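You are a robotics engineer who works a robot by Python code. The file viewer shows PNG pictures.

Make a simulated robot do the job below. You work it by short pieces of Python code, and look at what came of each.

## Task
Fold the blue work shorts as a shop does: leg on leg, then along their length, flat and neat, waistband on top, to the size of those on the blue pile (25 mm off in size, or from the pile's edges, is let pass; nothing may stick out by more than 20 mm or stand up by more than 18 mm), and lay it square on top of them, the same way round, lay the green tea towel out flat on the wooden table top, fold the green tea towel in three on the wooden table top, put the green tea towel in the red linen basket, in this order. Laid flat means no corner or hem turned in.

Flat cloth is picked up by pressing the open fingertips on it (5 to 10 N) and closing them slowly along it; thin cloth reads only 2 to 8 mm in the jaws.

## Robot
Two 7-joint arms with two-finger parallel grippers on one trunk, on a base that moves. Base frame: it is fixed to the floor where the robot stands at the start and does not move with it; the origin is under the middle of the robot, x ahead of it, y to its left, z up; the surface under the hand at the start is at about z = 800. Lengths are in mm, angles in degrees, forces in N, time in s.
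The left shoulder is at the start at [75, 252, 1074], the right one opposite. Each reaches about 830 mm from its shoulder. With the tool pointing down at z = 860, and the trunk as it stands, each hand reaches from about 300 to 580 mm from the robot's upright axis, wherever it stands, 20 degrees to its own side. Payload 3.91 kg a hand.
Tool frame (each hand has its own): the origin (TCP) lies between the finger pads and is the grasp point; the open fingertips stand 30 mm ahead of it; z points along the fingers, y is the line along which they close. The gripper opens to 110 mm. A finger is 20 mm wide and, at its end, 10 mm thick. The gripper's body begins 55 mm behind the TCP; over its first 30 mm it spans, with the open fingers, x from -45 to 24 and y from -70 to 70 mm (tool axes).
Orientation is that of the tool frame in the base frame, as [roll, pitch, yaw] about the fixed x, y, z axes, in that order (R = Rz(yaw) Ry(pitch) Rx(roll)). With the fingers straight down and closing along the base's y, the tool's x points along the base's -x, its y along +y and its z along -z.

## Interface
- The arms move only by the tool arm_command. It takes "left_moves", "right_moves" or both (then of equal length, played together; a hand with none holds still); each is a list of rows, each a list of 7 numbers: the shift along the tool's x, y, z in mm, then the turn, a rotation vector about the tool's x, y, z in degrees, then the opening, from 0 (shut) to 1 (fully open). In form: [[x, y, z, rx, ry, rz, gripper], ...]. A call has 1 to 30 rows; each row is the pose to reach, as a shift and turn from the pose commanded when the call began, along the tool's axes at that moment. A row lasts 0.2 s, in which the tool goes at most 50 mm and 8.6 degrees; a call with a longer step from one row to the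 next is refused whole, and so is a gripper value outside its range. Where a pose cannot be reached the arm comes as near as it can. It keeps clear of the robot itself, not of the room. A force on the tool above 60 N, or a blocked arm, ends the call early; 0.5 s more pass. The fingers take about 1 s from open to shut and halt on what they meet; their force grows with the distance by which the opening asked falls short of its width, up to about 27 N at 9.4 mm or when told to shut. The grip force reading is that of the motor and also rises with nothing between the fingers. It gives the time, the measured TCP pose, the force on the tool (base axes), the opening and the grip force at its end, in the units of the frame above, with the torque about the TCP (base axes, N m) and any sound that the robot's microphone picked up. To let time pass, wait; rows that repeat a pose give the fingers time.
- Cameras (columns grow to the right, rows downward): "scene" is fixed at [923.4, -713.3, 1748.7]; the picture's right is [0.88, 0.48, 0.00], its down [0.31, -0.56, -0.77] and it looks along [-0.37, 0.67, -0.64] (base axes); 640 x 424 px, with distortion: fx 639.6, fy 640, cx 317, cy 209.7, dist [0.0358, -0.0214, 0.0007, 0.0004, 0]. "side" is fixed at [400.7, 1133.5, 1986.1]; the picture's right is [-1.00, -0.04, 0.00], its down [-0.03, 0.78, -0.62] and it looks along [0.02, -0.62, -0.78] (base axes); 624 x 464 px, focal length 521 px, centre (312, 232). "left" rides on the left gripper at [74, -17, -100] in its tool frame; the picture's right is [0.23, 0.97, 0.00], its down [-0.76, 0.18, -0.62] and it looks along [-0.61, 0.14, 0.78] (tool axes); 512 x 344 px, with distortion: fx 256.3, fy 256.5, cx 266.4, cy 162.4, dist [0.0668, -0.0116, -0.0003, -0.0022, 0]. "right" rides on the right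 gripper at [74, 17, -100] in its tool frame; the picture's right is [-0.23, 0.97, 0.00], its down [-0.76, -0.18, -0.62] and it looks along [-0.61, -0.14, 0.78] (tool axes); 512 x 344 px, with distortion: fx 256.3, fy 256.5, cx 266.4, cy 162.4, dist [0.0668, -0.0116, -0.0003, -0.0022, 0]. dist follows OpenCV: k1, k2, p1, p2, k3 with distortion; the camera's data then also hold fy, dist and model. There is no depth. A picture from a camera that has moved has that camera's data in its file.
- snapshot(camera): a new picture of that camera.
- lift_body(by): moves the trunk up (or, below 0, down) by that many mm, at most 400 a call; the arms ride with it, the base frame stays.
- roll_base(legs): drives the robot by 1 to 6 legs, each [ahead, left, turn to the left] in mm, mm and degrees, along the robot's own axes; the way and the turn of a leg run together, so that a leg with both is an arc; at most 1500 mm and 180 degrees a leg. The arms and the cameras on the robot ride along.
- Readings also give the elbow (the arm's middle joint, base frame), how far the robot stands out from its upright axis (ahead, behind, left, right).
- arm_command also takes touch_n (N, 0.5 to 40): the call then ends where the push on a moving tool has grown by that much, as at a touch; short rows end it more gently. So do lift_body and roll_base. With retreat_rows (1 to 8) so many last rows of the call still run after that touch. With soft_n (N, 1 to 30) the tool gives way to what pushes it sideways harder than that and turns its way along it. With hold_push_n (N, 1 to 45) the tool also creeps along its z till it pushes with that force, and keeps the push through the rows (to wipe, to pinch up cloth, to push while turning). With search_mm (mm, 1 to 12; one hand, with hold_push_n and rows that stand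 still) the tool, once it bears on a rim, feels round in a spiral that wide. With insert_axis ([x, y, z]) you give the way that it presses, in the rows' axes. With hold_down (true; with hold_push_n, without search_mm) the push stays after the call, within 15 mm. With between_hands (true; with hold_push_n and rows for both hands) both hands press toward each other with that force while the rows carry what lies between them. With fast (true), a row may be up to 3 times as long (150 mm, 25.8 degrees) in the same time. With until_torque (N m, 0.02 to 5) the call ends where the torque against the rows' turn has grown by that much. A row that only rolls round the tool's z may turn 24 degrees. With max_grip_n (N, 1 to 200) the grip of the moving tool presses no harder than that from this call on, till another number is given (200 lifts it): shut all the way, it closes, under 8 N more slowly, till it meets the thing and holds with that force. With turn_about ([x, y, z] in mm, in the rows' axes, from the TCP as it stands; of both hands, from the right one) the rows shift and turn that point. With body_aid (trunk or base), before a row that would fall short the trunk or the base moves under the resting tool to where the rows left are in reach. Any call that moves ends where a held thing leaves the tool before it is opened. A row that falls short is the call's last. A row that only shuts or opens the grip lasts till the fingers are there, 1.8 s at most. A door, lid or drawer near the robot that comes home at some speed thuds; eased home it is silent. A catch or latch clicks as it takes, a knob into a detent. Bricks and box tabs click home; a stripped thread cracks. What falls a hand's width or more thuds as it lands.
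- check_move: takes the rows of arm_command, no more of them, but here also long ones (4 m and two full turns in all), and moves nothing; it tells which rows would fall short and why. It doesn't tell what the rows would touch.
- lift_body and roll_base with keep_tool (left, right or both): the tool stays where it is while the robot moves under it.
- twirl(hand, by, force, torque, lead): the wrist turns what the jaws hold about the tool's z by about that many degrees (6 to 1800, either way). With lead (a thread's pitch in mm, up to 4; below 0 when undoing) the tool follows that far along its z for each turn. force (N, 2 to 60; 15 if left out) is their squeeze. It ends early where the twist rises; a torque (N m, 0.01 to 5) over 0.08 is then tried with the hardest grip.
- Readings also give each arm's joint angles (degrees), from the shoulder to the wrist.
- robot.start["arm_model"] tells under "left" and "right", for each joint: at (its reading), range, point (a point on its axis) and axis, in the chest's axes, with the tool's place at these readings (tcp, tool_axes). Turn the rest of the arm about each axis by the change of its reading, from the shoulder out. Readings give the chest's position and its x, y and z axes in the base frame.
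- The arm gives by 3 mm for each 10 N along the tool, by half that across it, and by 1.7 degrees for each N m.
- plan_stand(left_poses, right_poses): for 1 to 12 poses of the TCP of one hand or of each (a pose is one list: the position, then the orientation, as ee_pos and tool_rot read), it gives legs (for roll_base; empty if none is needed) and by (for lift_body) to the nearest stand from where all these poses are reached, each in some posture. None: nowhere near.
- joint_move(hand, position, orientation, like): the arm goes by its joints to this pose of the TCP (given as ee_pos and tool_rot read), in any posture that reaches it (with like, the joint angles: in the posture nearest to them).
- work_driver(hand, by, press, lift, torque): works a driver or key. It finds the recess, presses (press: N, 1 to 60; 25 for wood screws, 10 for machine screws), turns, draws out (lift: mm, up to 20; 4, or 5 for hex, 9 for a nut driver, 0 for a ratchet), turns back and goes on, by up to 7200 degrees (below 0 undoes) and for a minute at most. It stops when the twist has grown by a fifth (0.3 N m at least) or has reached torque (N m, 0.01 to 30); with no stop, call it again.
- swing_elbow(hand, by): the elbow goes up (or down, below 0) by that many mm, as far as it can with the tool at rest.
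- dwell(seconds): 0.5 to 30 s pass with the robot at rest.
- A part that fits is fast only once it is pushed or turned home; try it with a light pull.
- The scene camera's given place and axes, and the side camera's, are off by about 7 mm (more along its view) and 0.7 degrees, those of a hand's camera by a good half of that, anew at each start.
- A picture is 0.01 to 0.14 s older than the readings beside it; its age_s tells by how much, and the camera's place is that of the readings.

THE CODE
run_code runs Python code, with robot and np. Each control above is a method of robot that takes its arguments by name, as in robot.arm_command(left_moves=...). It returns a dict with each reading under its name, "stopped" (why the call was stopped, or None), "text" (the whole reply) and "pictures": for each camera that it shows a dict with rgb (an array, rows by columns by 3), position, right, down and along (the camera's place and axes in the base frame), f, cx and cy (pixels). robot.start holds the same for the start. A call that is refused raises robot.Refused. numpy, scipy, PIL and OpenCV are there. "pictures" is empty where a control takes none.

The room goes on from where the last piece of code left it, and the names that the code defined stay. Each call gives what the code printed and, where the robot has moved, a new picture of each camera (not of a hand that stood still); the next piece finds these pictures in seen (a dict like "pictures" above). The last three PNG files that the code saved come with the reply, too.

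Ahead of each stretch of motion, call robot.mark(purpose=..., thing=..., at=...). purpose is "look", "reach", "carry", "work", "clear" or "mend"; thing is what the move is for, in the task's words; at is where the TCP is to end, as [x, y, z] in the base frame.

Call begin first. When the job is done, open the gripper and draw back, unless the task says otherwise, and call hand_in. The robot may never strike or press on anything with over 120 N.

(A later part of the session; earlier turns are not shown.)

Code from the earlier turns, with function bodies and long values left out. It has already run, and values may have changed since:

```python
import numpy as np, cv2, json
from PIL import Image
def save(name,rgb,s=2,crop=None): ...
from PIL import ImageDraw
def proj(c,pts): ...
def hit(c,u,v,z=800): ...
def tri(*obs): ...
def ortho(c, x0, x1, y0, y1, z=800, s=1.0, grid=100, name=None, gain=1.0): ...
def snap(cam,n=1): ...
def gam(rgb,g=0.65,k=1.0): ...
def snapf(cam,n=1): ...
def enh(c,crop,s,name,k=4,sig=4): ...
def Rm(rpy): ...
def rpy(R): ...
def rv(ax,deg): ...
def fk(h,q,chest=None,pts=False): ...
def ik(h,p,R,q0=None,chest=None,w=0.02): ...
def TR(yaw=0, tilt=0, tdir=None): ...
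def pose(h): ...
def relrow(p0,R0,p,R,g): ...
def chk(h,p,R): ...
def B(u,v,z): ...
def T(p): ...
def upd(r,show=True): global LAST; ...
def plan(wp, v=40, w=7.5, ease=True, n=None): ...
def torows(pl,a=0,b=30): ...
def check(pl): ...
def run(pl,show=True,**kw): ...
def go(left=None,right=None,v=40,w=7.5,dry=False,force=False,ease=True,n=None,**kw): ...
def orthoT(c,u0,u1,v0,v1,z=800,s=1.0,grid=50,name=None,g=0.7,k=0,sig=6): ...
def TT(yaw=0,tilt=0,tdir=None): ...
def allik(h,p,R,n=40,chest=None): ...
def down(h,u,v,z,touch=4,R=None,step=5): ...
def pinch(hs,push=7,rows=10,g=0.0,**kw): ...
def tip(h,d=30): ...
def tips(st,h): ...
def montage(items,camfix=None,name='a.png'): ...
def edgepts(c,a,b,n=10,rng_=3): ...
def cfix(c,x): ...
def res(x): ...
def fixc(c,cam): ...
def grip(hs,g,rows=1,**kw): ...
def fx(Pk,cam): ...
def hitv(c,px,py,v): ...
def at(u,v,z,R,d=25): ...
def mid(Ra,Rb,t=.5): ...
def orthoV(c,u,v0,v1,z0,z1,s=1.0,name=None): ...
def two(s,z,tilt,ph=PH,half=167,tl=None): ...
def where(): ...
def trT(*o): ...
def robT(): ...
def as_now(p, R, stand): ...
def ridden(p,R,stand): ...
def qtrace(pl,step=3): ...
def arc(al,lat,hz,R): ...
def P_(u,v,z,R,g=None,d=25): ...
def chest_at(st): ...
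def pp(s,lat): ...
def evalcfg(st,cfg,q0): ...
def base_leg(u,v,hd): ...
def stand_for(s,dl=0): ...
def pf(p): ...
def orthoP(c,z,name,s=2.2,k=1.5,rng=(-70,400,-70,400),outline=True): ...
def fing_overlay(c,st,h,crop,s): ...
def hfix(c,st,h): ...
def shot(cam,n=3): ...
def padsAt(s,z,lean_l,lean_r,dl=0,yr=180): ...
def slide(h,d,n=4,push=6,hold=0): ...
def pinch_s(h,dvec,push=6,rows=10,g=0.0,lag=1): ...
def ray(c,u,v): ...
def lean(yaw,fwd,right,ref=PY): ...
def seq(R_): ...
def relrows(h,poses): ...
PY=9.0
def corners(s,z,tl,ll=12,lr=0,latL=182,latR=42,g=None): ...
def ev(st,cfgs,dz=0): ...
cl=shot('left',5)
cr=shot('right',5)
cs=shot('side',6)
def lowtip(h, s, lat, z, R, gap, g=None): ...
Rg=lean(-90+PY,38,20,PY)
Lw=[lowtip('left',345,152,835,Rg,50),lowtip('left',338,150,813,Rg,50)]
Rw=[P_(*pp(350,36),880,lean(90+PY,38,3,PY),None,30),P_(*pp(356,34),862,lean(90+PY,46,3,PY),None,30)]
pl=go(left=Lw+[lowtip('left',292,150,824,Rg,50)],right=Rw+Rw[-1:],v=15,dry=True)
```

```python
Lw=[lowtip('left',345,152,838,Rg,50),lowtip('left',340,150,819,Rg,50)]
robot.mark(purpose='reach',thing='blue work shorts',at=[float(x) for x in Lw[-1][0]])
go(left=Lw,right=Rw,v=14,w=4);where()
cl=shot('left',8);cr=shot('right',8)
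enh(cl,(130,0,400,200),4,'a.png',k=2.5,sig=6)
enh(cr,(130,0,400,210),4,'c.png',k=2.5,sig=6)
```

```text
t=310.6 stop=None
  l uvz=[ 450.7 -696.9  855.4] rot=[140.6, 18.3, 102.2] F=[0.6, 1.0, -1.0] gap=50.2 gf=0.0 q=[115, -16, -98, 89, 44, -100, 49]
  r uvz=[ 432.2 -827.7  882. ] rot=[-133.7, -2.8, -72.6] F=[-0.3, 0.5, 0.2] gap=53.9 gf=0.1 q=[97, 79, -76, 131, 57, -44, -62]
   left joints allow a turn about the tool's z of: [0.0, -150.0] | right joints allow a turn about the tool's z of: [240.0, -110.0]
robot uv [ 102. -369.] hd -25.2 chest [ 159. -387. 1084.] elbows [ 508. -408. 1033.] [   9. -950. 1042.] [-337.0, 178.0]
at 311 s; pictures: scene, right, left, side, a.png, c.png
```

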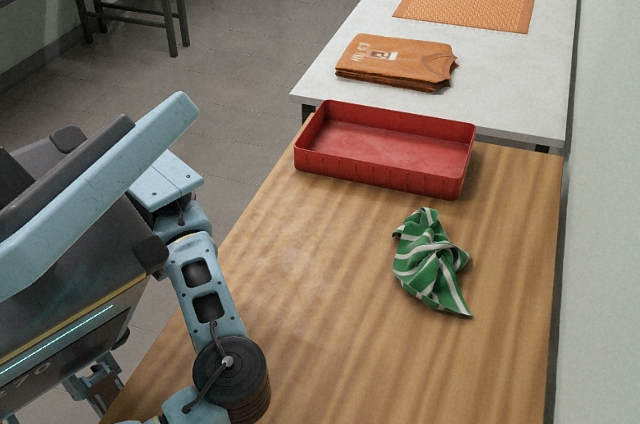

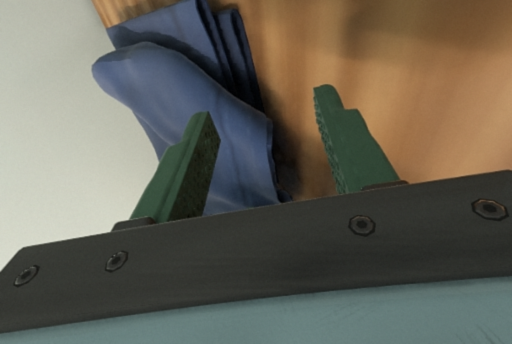

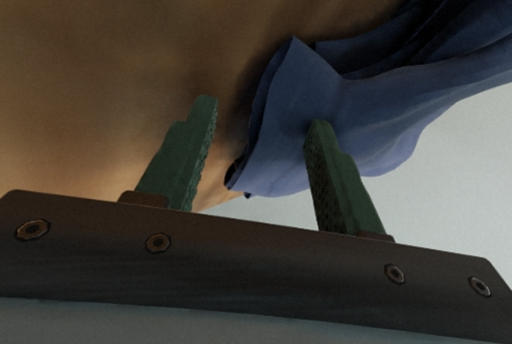

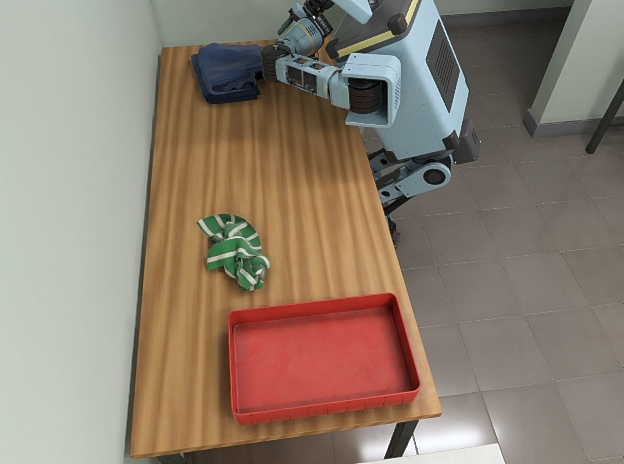

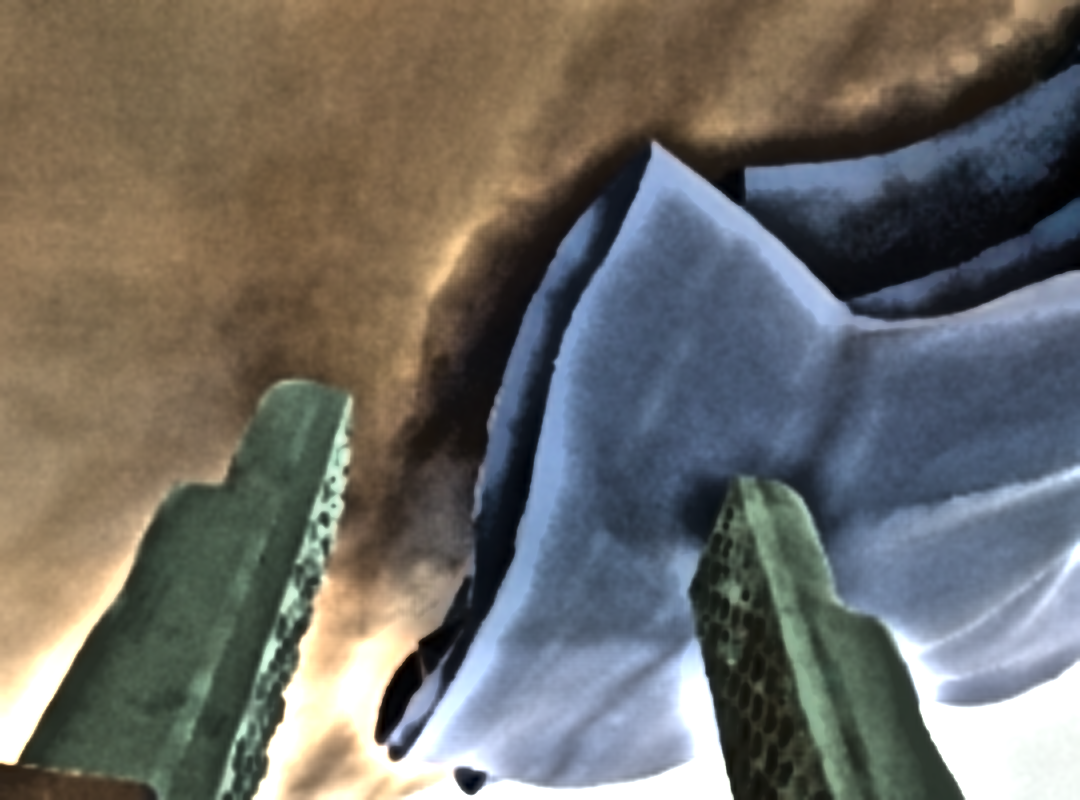

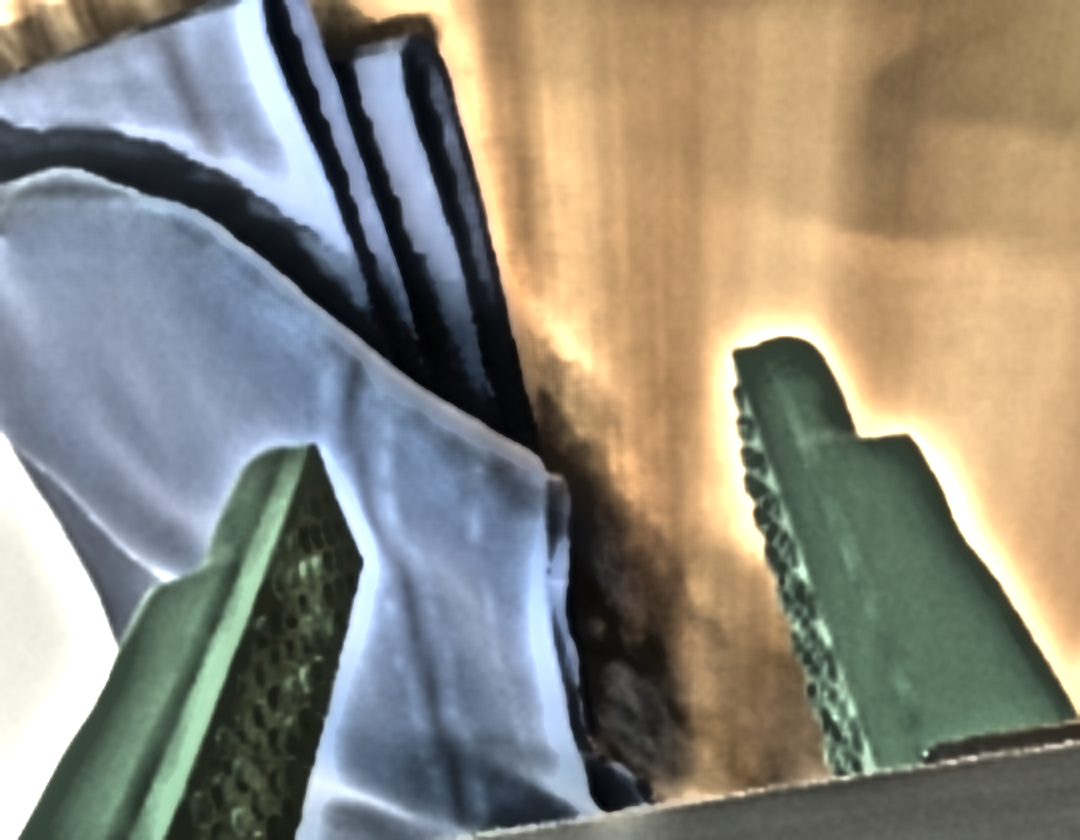

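```python
Rgr=lean(90+PY,36,3,PY)
Rlw=lean(-90+PY,48,22,PY)
Lw=[P_(*pp(335,200),875,lean(-90+PY,42,21,PY),None,30),P_(*pp(290,270),925,Rlw,0.6,30),P_(*pp(270,285),940,Rlw,0.7,30)]
Rw=[lowtip('right',362,50,835,lean(90+PY,42,3,PY),52),lowtip('right',345,92,818,Rgr,52),lowtip('right',332,95,812.5,Rgr,52)]
Rw2=[lowtip('right',300,95,813,Rgr,52),lowtip('right',286,95,824,Rgr,52)]
pl=go(left=Lw+Lw[-1:]*2,right=Rw+Rw2,v=20,dry=True);qtrace(pl)
```

```text
rows 14 CHECK: every row is in reach
l 0 [ 115.  -16.  -98.   91.   44. -102.   50.] 0.0 0.0 elb [ 509. -408. 1035.]
l 3 [ 118.  -14.  -96.  102.   46. -111.   55.] 0.0 0.0 elb [ 518. -401. 1050.]
l 6 [ 127.   -9.  -98.  114.   53. -112.   62.] 0.0 0.0 elb [ 539. -377. 1101.]
l 9 [ 134.   -1.  -99.  123.   56. -112.   64.] 0.0 0.0 elb [ 561. -338. 1139.]
l 12 [ 134.    1.  -98.  124.   56. -112.   63.] 0.0 0.0 elb [ 565. -329. 1143.]
l 13 [ 134.    1.  -98.  124.   56. -112.   63.] 0.0 0.0 elb [ 565. -329. 1143.]
r 0 [ 97.  79. -76. 131.  57. -44. -62.] 0.0 0.0 elb [  11. -951. 1041.]
r 3 [ 99.  74. -76. 130.  58. -50. -60.] 0.0 0.0 elb [  37. -953. 1033.]
r 6 [ 99.  68. -77. 131.  55. -58. -55.] 0.0 0.0 elb [  71. -953. 1021.]
r 9 [ 99.  62. -78. 130.  54. -62. -52.] 0.0 0.0 elb [ 101. -949. 1011.]
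r 12 [102.  54. -78. 121.  55. -64. -53.] 0.0 0.0 elb [ 149. -939. 1005.]
r 13 [102.  53. -78. 121.  56. -65. -54.] 0.0 0.0 elb [ 153. -939. 1006.]
at 311 s; pictures: scene, side
```

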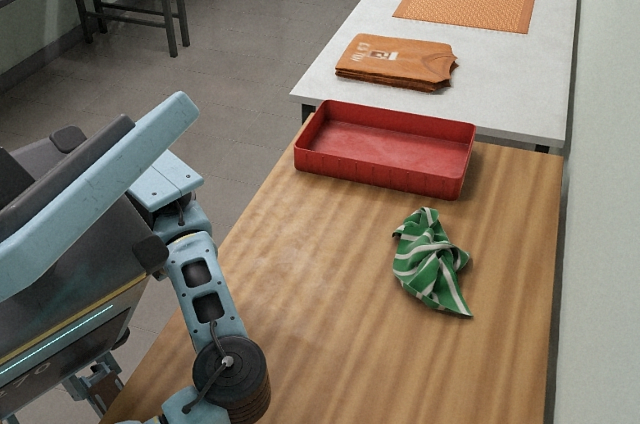

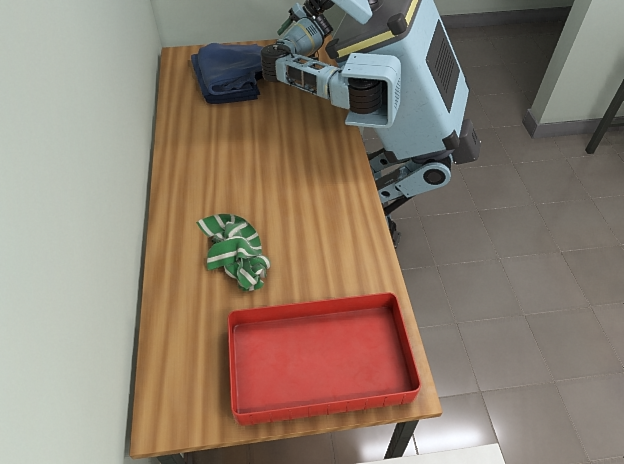

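```python
Rlw=lean(-90+PY,24,34,PY)
Lw=[P_(*pp(330,200),875,lean(-90+PY,34,25,PY),None,30),P_(*pp(270,262),925,Rlw,0.6,30),P_(*pp(240,275),945,Rlw,0.7,30)]
Rw=[lowtip('right',362,50,835,lean(90+PY,42,3,PY),52),lowtip('right',345,92,820,Rgr,52),lowtip('right',332,95,814,Rgr,52)]
robot.mark(purpose='reach',thing='blue work shorts',at=[float(x) for x in Rw[-1][0]])
go(left=Lw,right=Rw,v=22,w=5);where()
cl=shot('left',6);cr=shot('right',8)
enh(cl,(60,0,460,260),2.7,'a.png',k=2.5,sig=6)
enh(cr,(130,0,400,210),4,'c.png',k=2.5,sig=6)
```

```text
t=313.6 stop=None
  l uvz=[ 517.6 -555.1  967.5] rot=[153.1, 32.9, 100.5] F=[0.7, 1.0, -1.3] gap=77.8 gf=0.0 q=[122, 22, -84, 128, 53, -90, 49]
  r uvz=[ 471.  -760.5  854. ] rot=[-144.0, -2.4, -72.3] F=[-0.4, 0.1, 0.1] gap=51.1 gf=0.0 q=[100, 61, -79, 128, 54, -62, -52]
   left joints allow a turn about the tool's z of: [240.0, -150.0] | right joints allow a turn about the tool's z of: [290.0, -130.0]
robot uv [ 102. -369.] hd -25.2 chest [ 158. -388. 1084.] elbows [ 611. -216. 1082.] [ 108. -949. 1012.] [-337.0, 178.0]
at 314 s; pictures: scene, right, left, side, a.png, c.png
```

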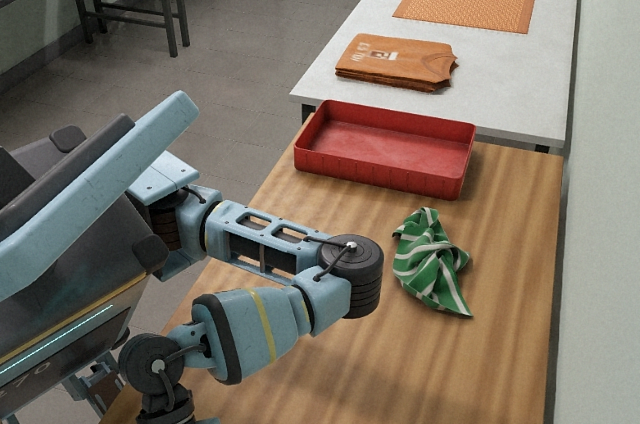

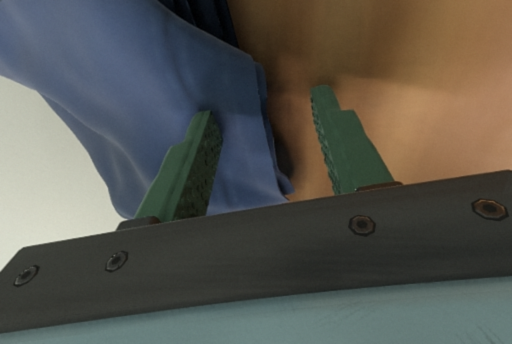

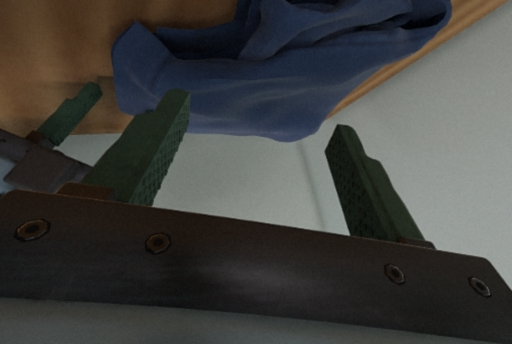

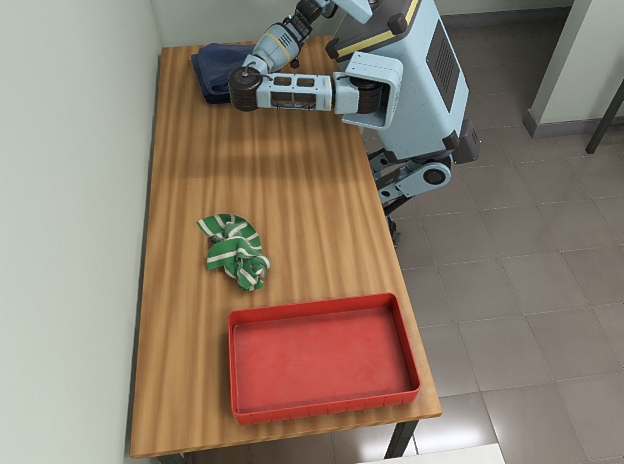

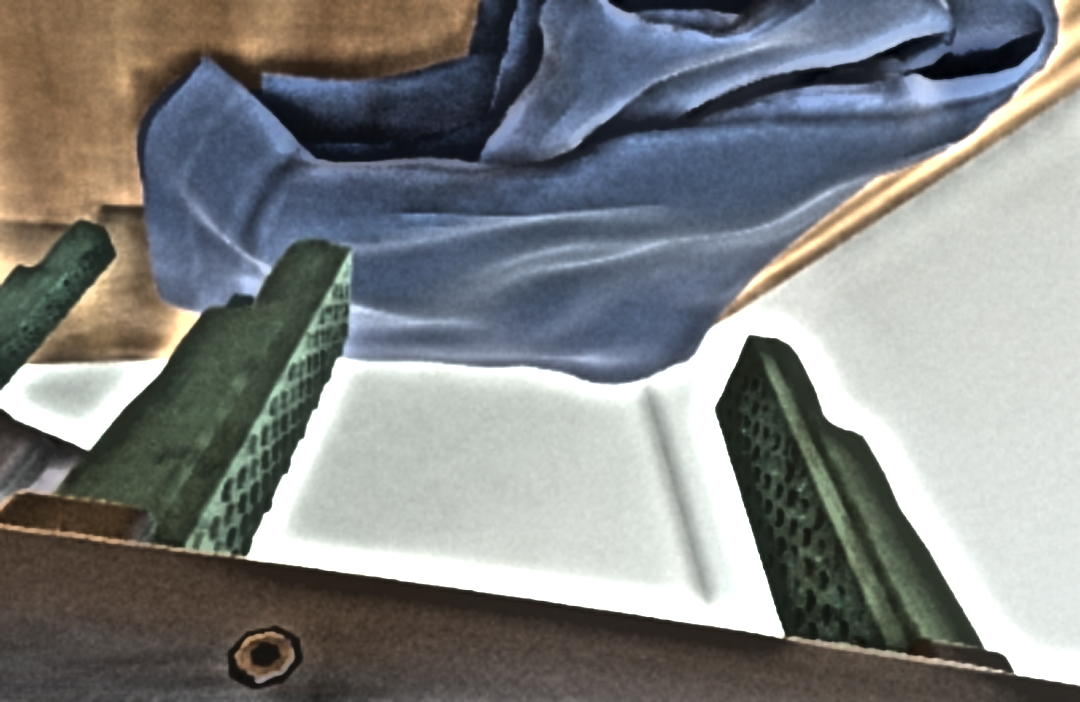

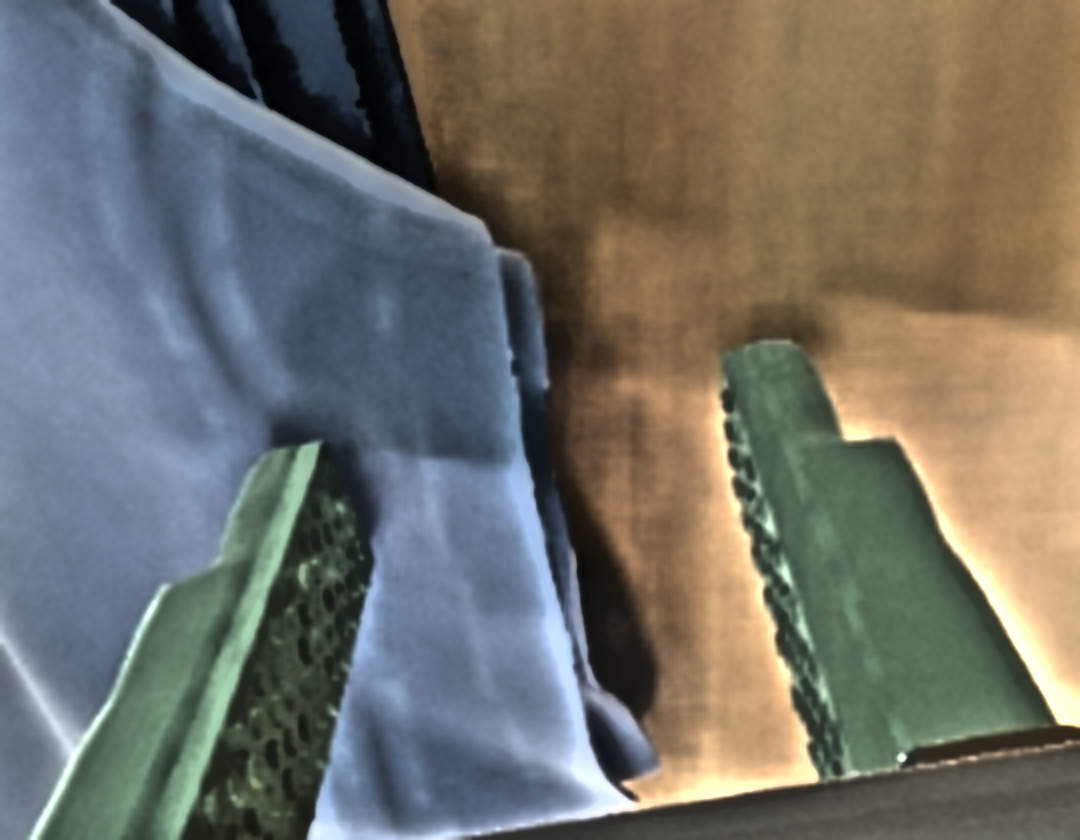

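```python
Rgr=lean(90+PY,41,3,PY)
Rw=[lowtip('right',331,93,813.5,Rgr,72),lowtip('right',304,93,813.5,Rgr,76),lowtip('right',294,93,824,Rgr,74),lowtip('right',284,93,829,Rgr,70)]
robot.mark(purpose='reach',thing='blue work shorts',at=[float(x) for x in Rw[-1][0]])
r=go(right=Rw,v=7,w=3,touch_n=3.5)
print(pf(tip('right')))
cl=shot('left',6);cr=shot('right',6)
enh(cl,(60,0,460,260),2.7,'a.png',k=2.5,sig=6)
enh(cr,(130,0,400,210),4,'c.png',k=2.5,sig=6)
```

```text
t=316.8 stop=None
  l uvz=[ 517.4 -555.3  967.5] rot=[153.1, 32.9, 100.5] F=[0.7, 0.8, -1.2] gap=77.8 gf=0.1 q=[122, 22, -84, 128, 53, -90, 49]
  r uvz=[ 521.5 -752.6  874.8] rot=[-139.0, -2.9, -72.1] F=[-0.9, 0.4, 0.3] gap=69.1 gf=0.1 q=[102, 55, -77, 122, 52, -61, -52]
   right joints allow a turn about the tool's z of: [300.0, -160.0]
[258.  94. 852.]
at 317 s; pictures: scene, right, side, a.png, c.png
```

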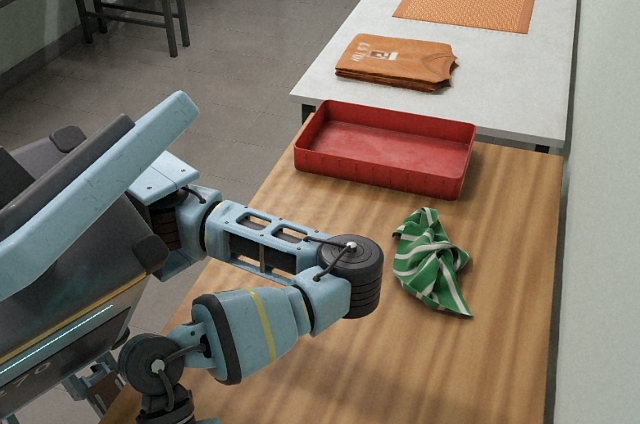

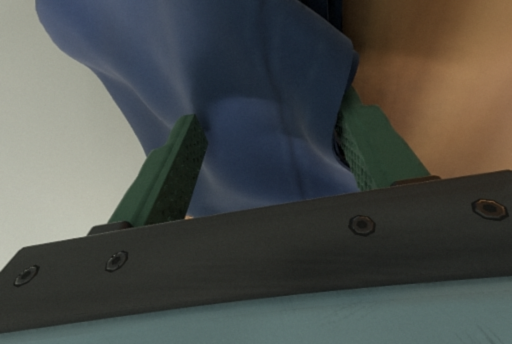

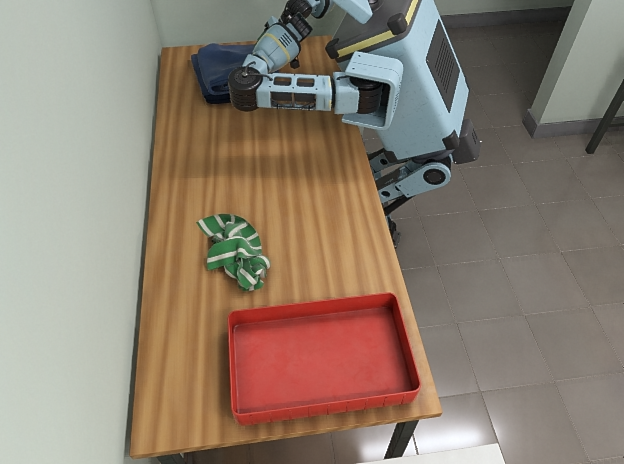

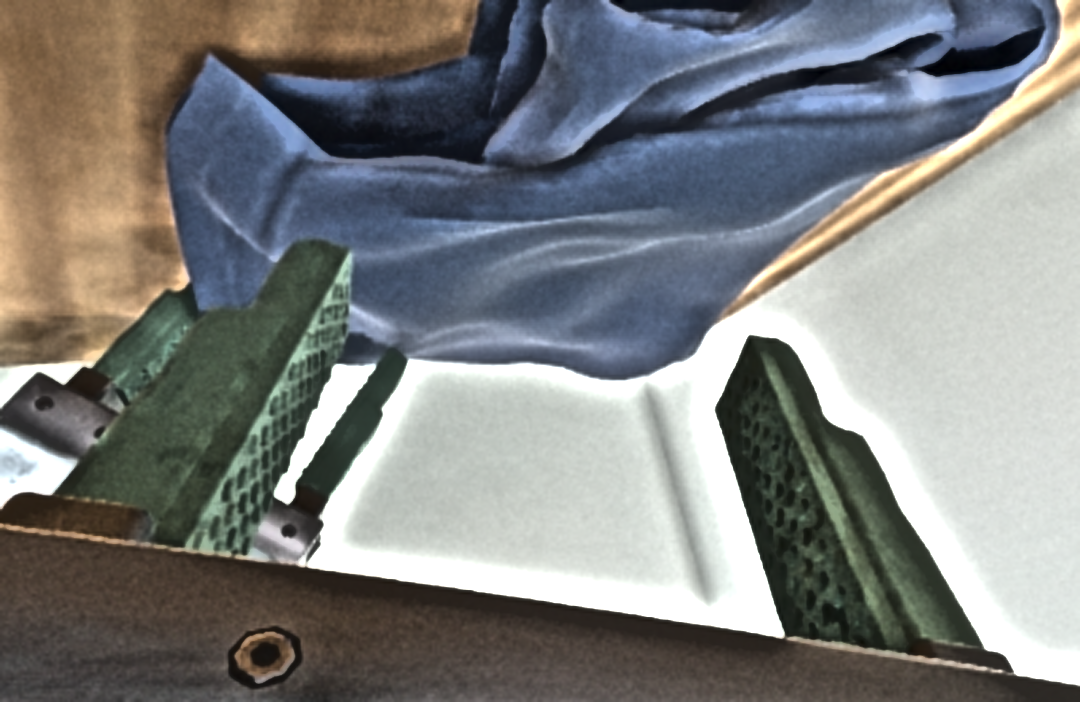

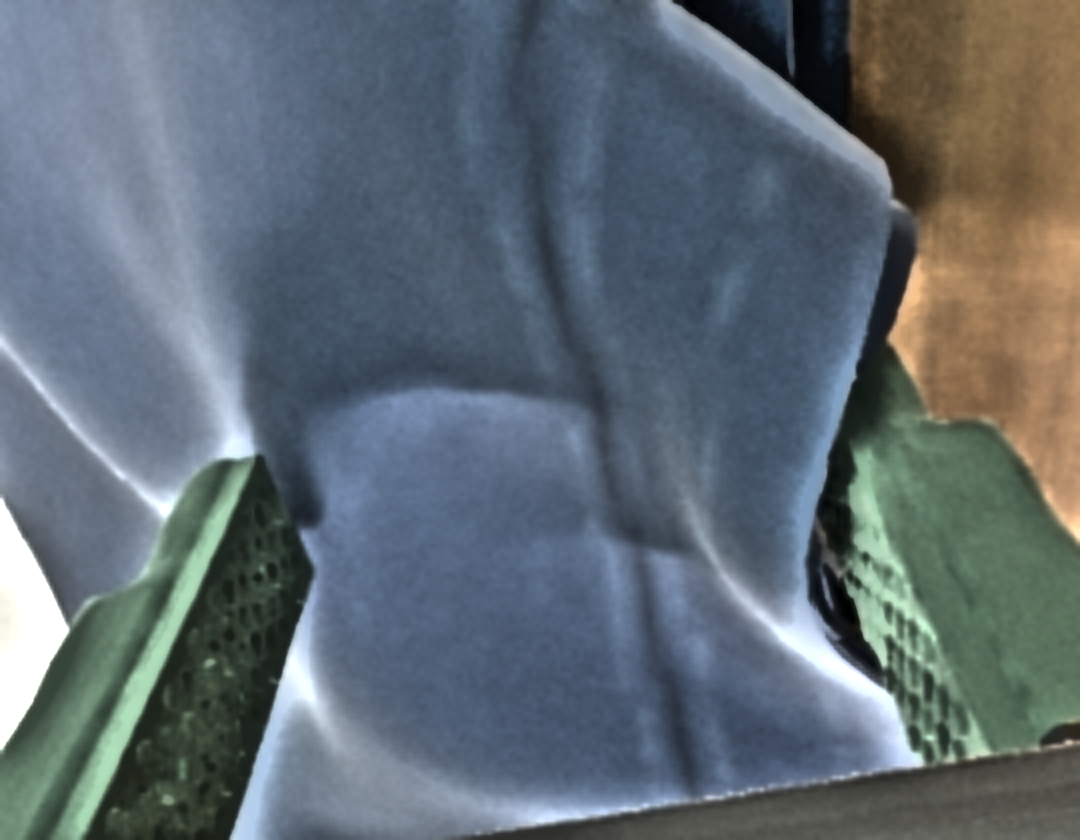

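```python
p0,R0=pose('right');y=R0[:,1] if R0[2,1]>0 else -R0[:,1]
robot.mark(purpose='reach',thing='blue work shorts',at=[float(x) for x in p0-y*20])
go(right=[(p0-y*20,None,0.0)],n=7,ease=False)
print(pf(tip('right')))
Rw=[P_(*pp(225,96),885,lean(90+PY,32,2,PY),0.0,30),P_(*pp(95,100),995,lean(90+PY,26,0,PY),0.0,30)]
robot.mark(purpose='mend',thing='blue work shorts',at=[float(x) for x in Rw[-1][0]])
go(right=Rw,v=16,w=4)
cl=shot('left',6);cr=shot('right',6);cs=shot('side',4)
enh(cl,(0,0,512,260),2.1,'a.png',k=2.5,sig=6)
enh(cr,(130,0,512,230),2.8,'c.png',k=2.5,sig=6)
enh(cs,(160,0,290,115),7,'b.png',k=2,sig=4)
```

```text
t=319.0 stop=None
  l uvz=[ 517.4 -555.2  967.5] rot=[153.1, 32.9, 100.5] F=[0.6, 0.9, -1.2] gap=77.8 gf=0.0 q=[122, 22, -84, 128, 53, -90, 49]
  r uvz=[ 507.4 -755.9  861.2] rot=[-138.8, -2.9, -72.1] F=[0.2, 0.5, 1.3] gap=5.3 gf=27.2 q=[99, 57, -77, 124, 50, -59, -52]
   right joints allow a turn about the tool's z of: [300.0, -160.0]
[272.  93. 839.]
t=323.0 stop=None
  l uvz=[ 517.4 -555.4  967.5] rot=[153.1, 32.9, 100.5] F=[0.5, 0.9, -1.3] gap=77.8 gf=0.1 q=[123, 22, -84, 128, 54, -91, 49]
  r uvz=[ 688.3 -722.3 1021.7] rot=[-154.3, -0.1, -71.4] F=[-0.4, 0.4, -0.1] gap=5.3 gf=27.1 q=[125, 18, -73, 68, 79, -83, -75]
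   right joints allow a turn about the tool's z of: [250.0, -90.0]
at 323 s; pictures: scene, right, side, a.png, c.png, b.png
```

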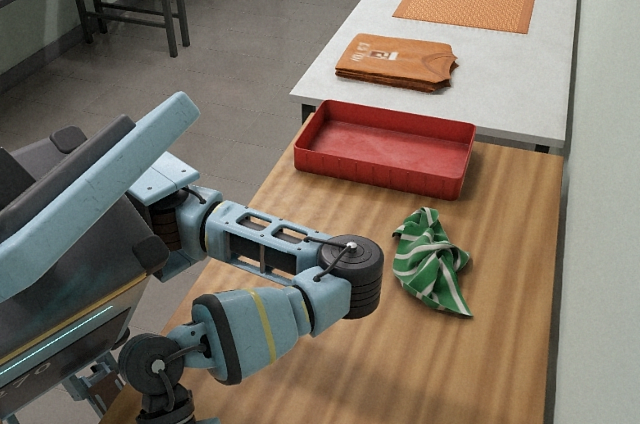

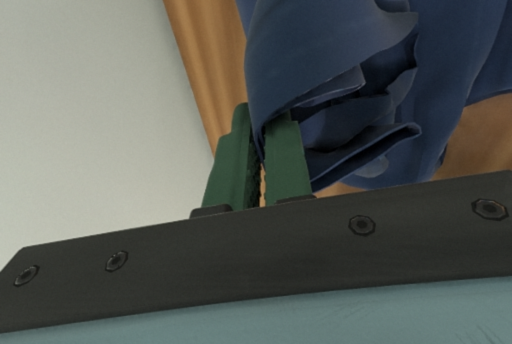

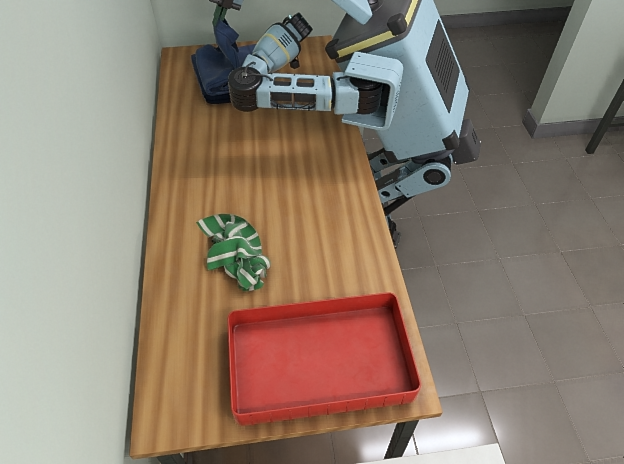

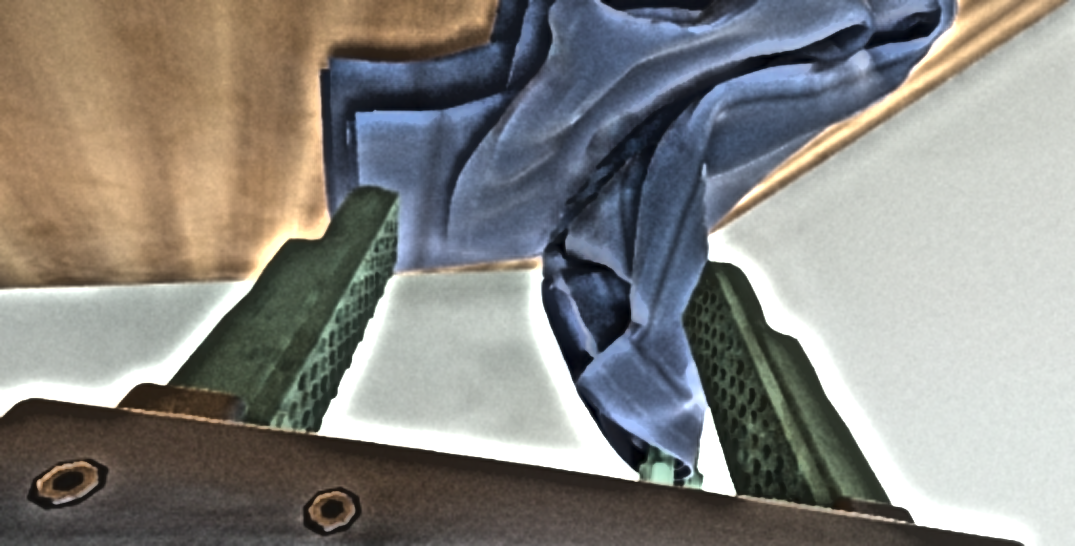

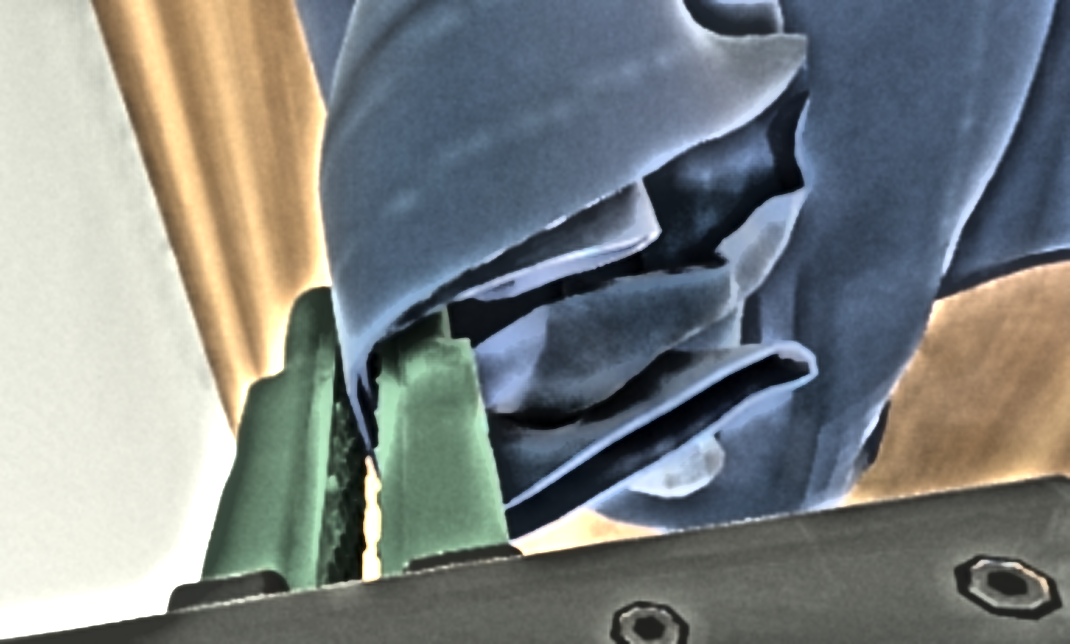

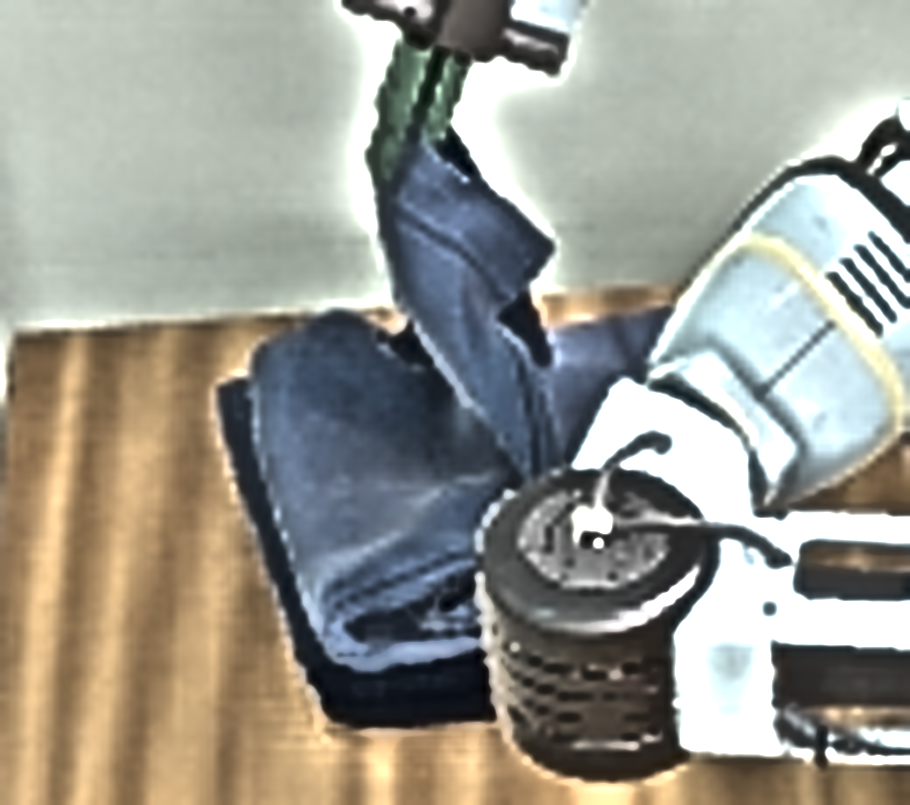

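```python
Rw=[P_(*pp(28,102),1082,lean(90+PY,30,0,PY),0.0,30)]
Lw=[P_(*pp(215,275),1010,lean(-90+PY,28,42,PY),0.7,30)]
pl=go(left=Lw,right=Rw,v=14,w=4,dry=True);qtrace(pl)
robot.mark(purpose='mend',thing='blue work shorts',at=[float(x) for x in Rw[-1][0]])
go(left=Lw,right=Rw,v=14,w=4)
cl=shot('left',6);cr=shot('right',6);cs=shot('side',4)
enh(cl,(0,0,512,260),2.1,'a.png',k=2.5,sig=6)
enh(cr,(130,0,512,230),2.8,'c.png',k=2.5,sig=6)
enh(cs,(160,0,290,115),7,'b.png',k=2,sig=4)
```

```text
rows 10 CHECK: every row is in reach
l 0 [123.  22. -83. 128.  54. -91.  48.] 0.0 0.0 elb [ 611. -215. 1083.]
l 3 [124.  23. -82. 129.  53. -90.  48.] 0.0 0.0 elb [ 612. -206. 1092.]
l 6 [126.  25. -80. 130.  52. -89.  47.] 0.0 0.0 elb [ 613. -196. 1100.]
l 9 [127.  26. -79. 130.  52. -89.  46.] 0.0 0.0 elb [ 613. -189. 1106.]
r 0 [125.  17. -72.  67.  79. -83. -75.] 0.0 0.0 elb [ 330. -827. 1101.]
r 3 [128.  13. -72.  58.  80. -83. -79.] 0.0 0.0 elb [ 345. -803. 1120.]
r 6 [132.   6. -71.  45.  80. -83. -85.] 0.0 0.0 elb [ 360. -768. 1142.]
r 9 [135.  -1. -70.  31.  81. -82. -92.] 0.0 0.0 elb [ 370. -731. 1162.]
t=325.6 stop=None
  l uvz=[ 539.5 -549.2 1029.2] rot=[146.1, 39.7, 96.3] F=[0.6, 0.6, -1.9] gap=77.8 gf=0.1 q=[126, 26, -79, 130, 51, -89, 46]
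  r uvz=[ 752.4 -710.1 1107.2] rot=[-150.0, 0.1, -71.2] F=[-0.5, -0.1, -0.8] gap=5.3 gf=26.8 q=[134, 0, -69, 32, 80, -82, -92]
   left joints allow a turn about the tool's z of: [240.0, -150.0] | right joints allow a turn about the tool's z of: [260.0, -80.0]
at 326 s; pictures: scene, right, left, side, a.png, c.png, b.png
```

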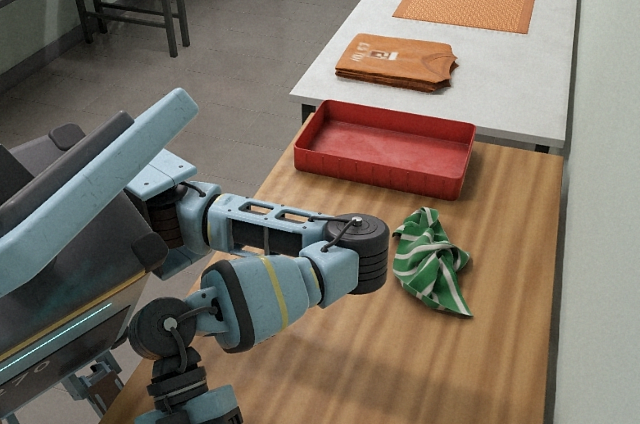

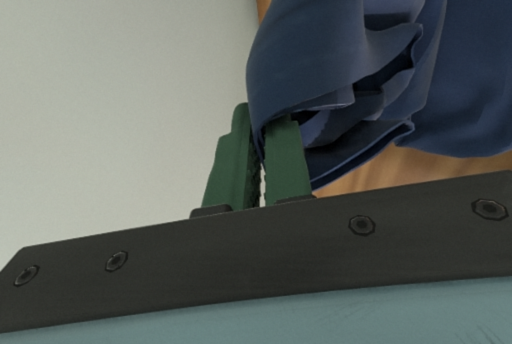

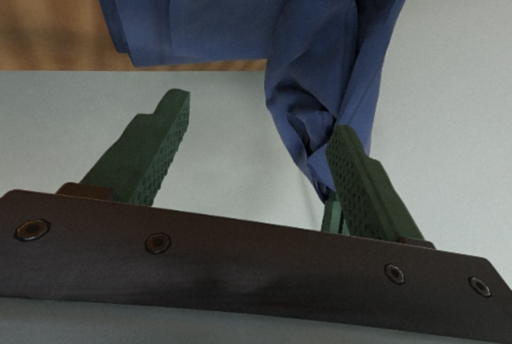

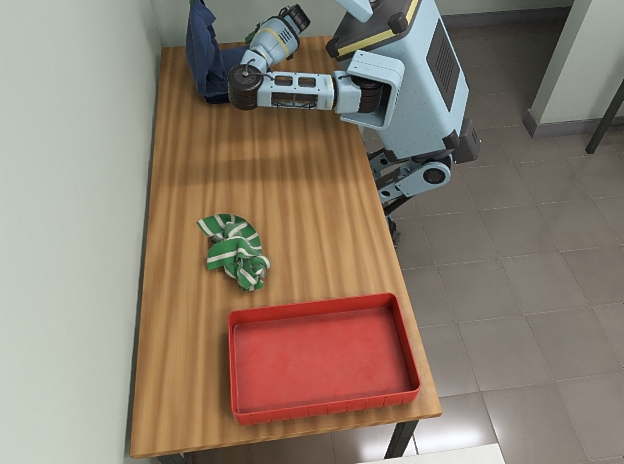

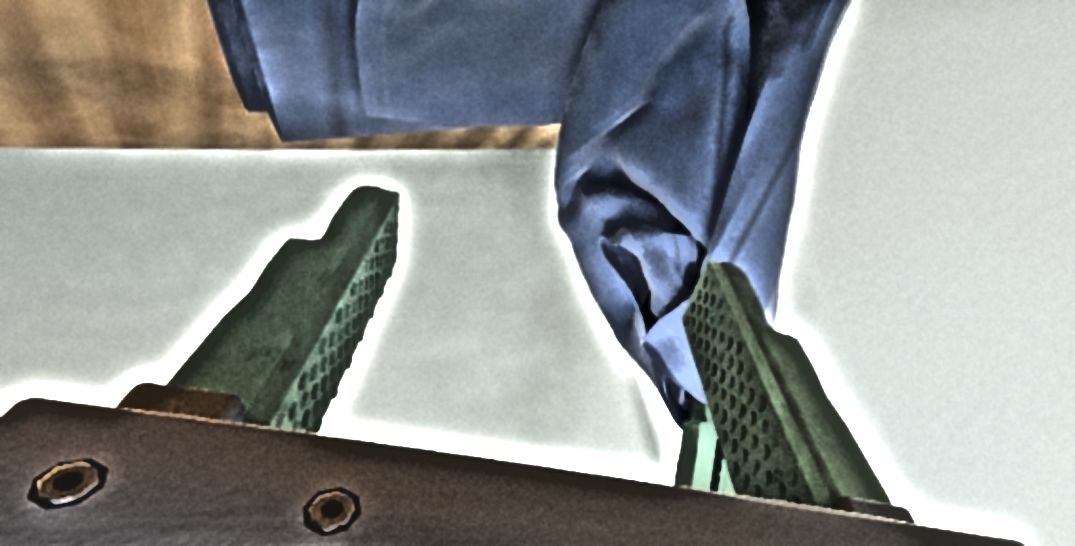

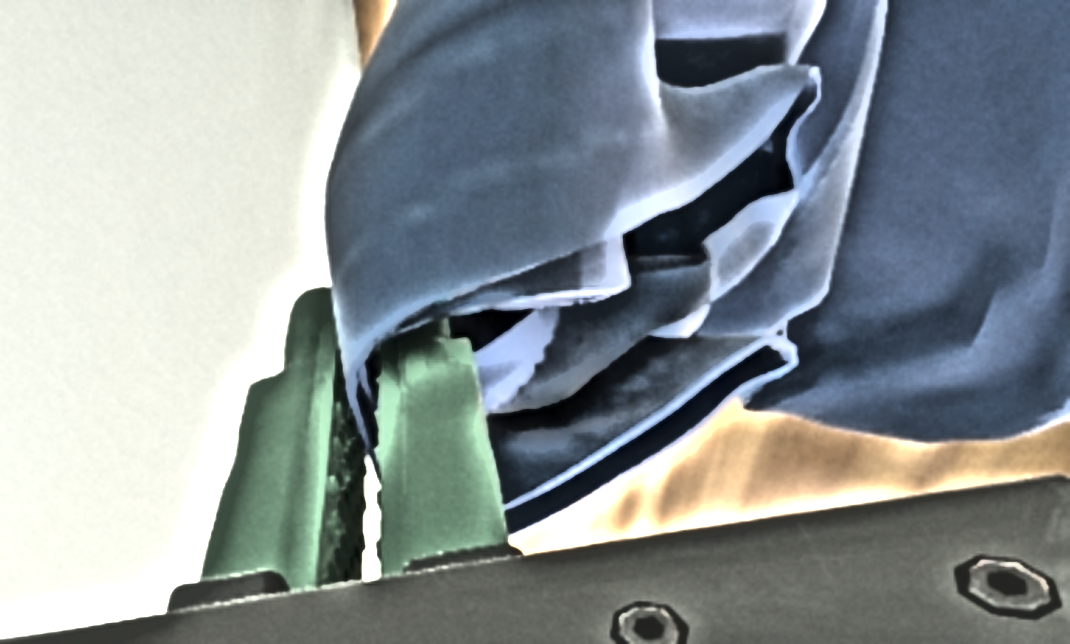

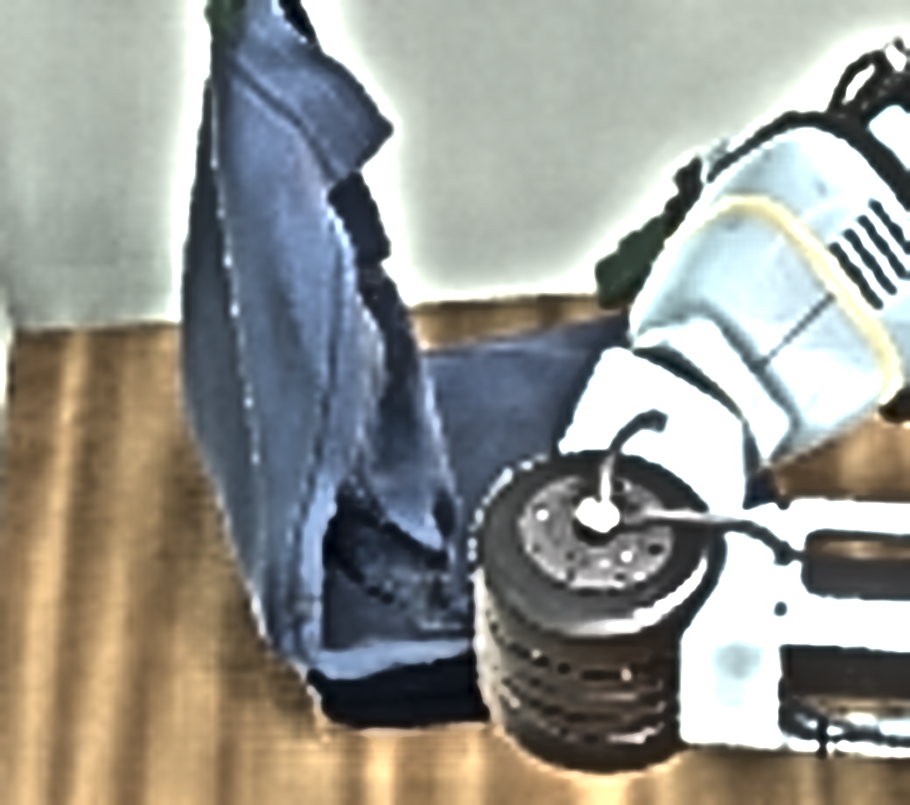

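```python
cl=shot('left',10);cr=shot('right',10)
def enh2(c,crop,s,name,gain=3.0,g=0.6,k=2,sig=6):
    im=np.asarray(c.get('rgbf',c['rgb'])).astype(np.float32)[crop[1]:crop[3],crop[0]:crop[2]]
    im=cv2.resize(im,None,fx=s,fy=s,interpolation=cv2.INTER_CUBIC);im=np.clip(im,0,255)
    gg=np.log(np.clip(im.mean(2),3,90)); d=gg-cv2.GaussianBlur(gg,(0,0),sig*s)
    out=255*np.clip(im/255*gain,0,1.2)**g*np.exp(np.clip(d*k,-0.5,0.5))[...,None]
    I=Image.fromarray(np.clip(out,0,255).astype(np.uint8));D=ImageDraw.Draw(I)
    for x in range((crop[0]//20+1)*20,crop[2],20): D.text(((x-crop[0]+.5)*s-8,2),str(x),fill=(255,255,0));D.line([((x-crop[0]+.5)*s,12),((x-crop[0]+.5)*s,20)],fill=(255,255,0))
    for y in range((crop[1]//20+1)*20,crop[3],20): D.text((2,(y-crop[1]+.5)*s-5),str(y),fill=(255,255,0));D.line([(22,(y-crop[1]+.5)*s),(30,(y-crop[1]+.5)*s)],fill=(255,255,0))
    I.save(name)
enh2(cl,(245,20,405,215),5.5,'a.png',gain=2.2,k=1)
enh2(cr,(270,10,450,200),5.5,'c.png',gain=2.2,k=1)
print(pf(cl['position']),pf(cr['position']))
```

```text
[ 269.  406. 1038.] [ 106.   34. 1182.]
at 326 s; pictures: a.png, c.png
```

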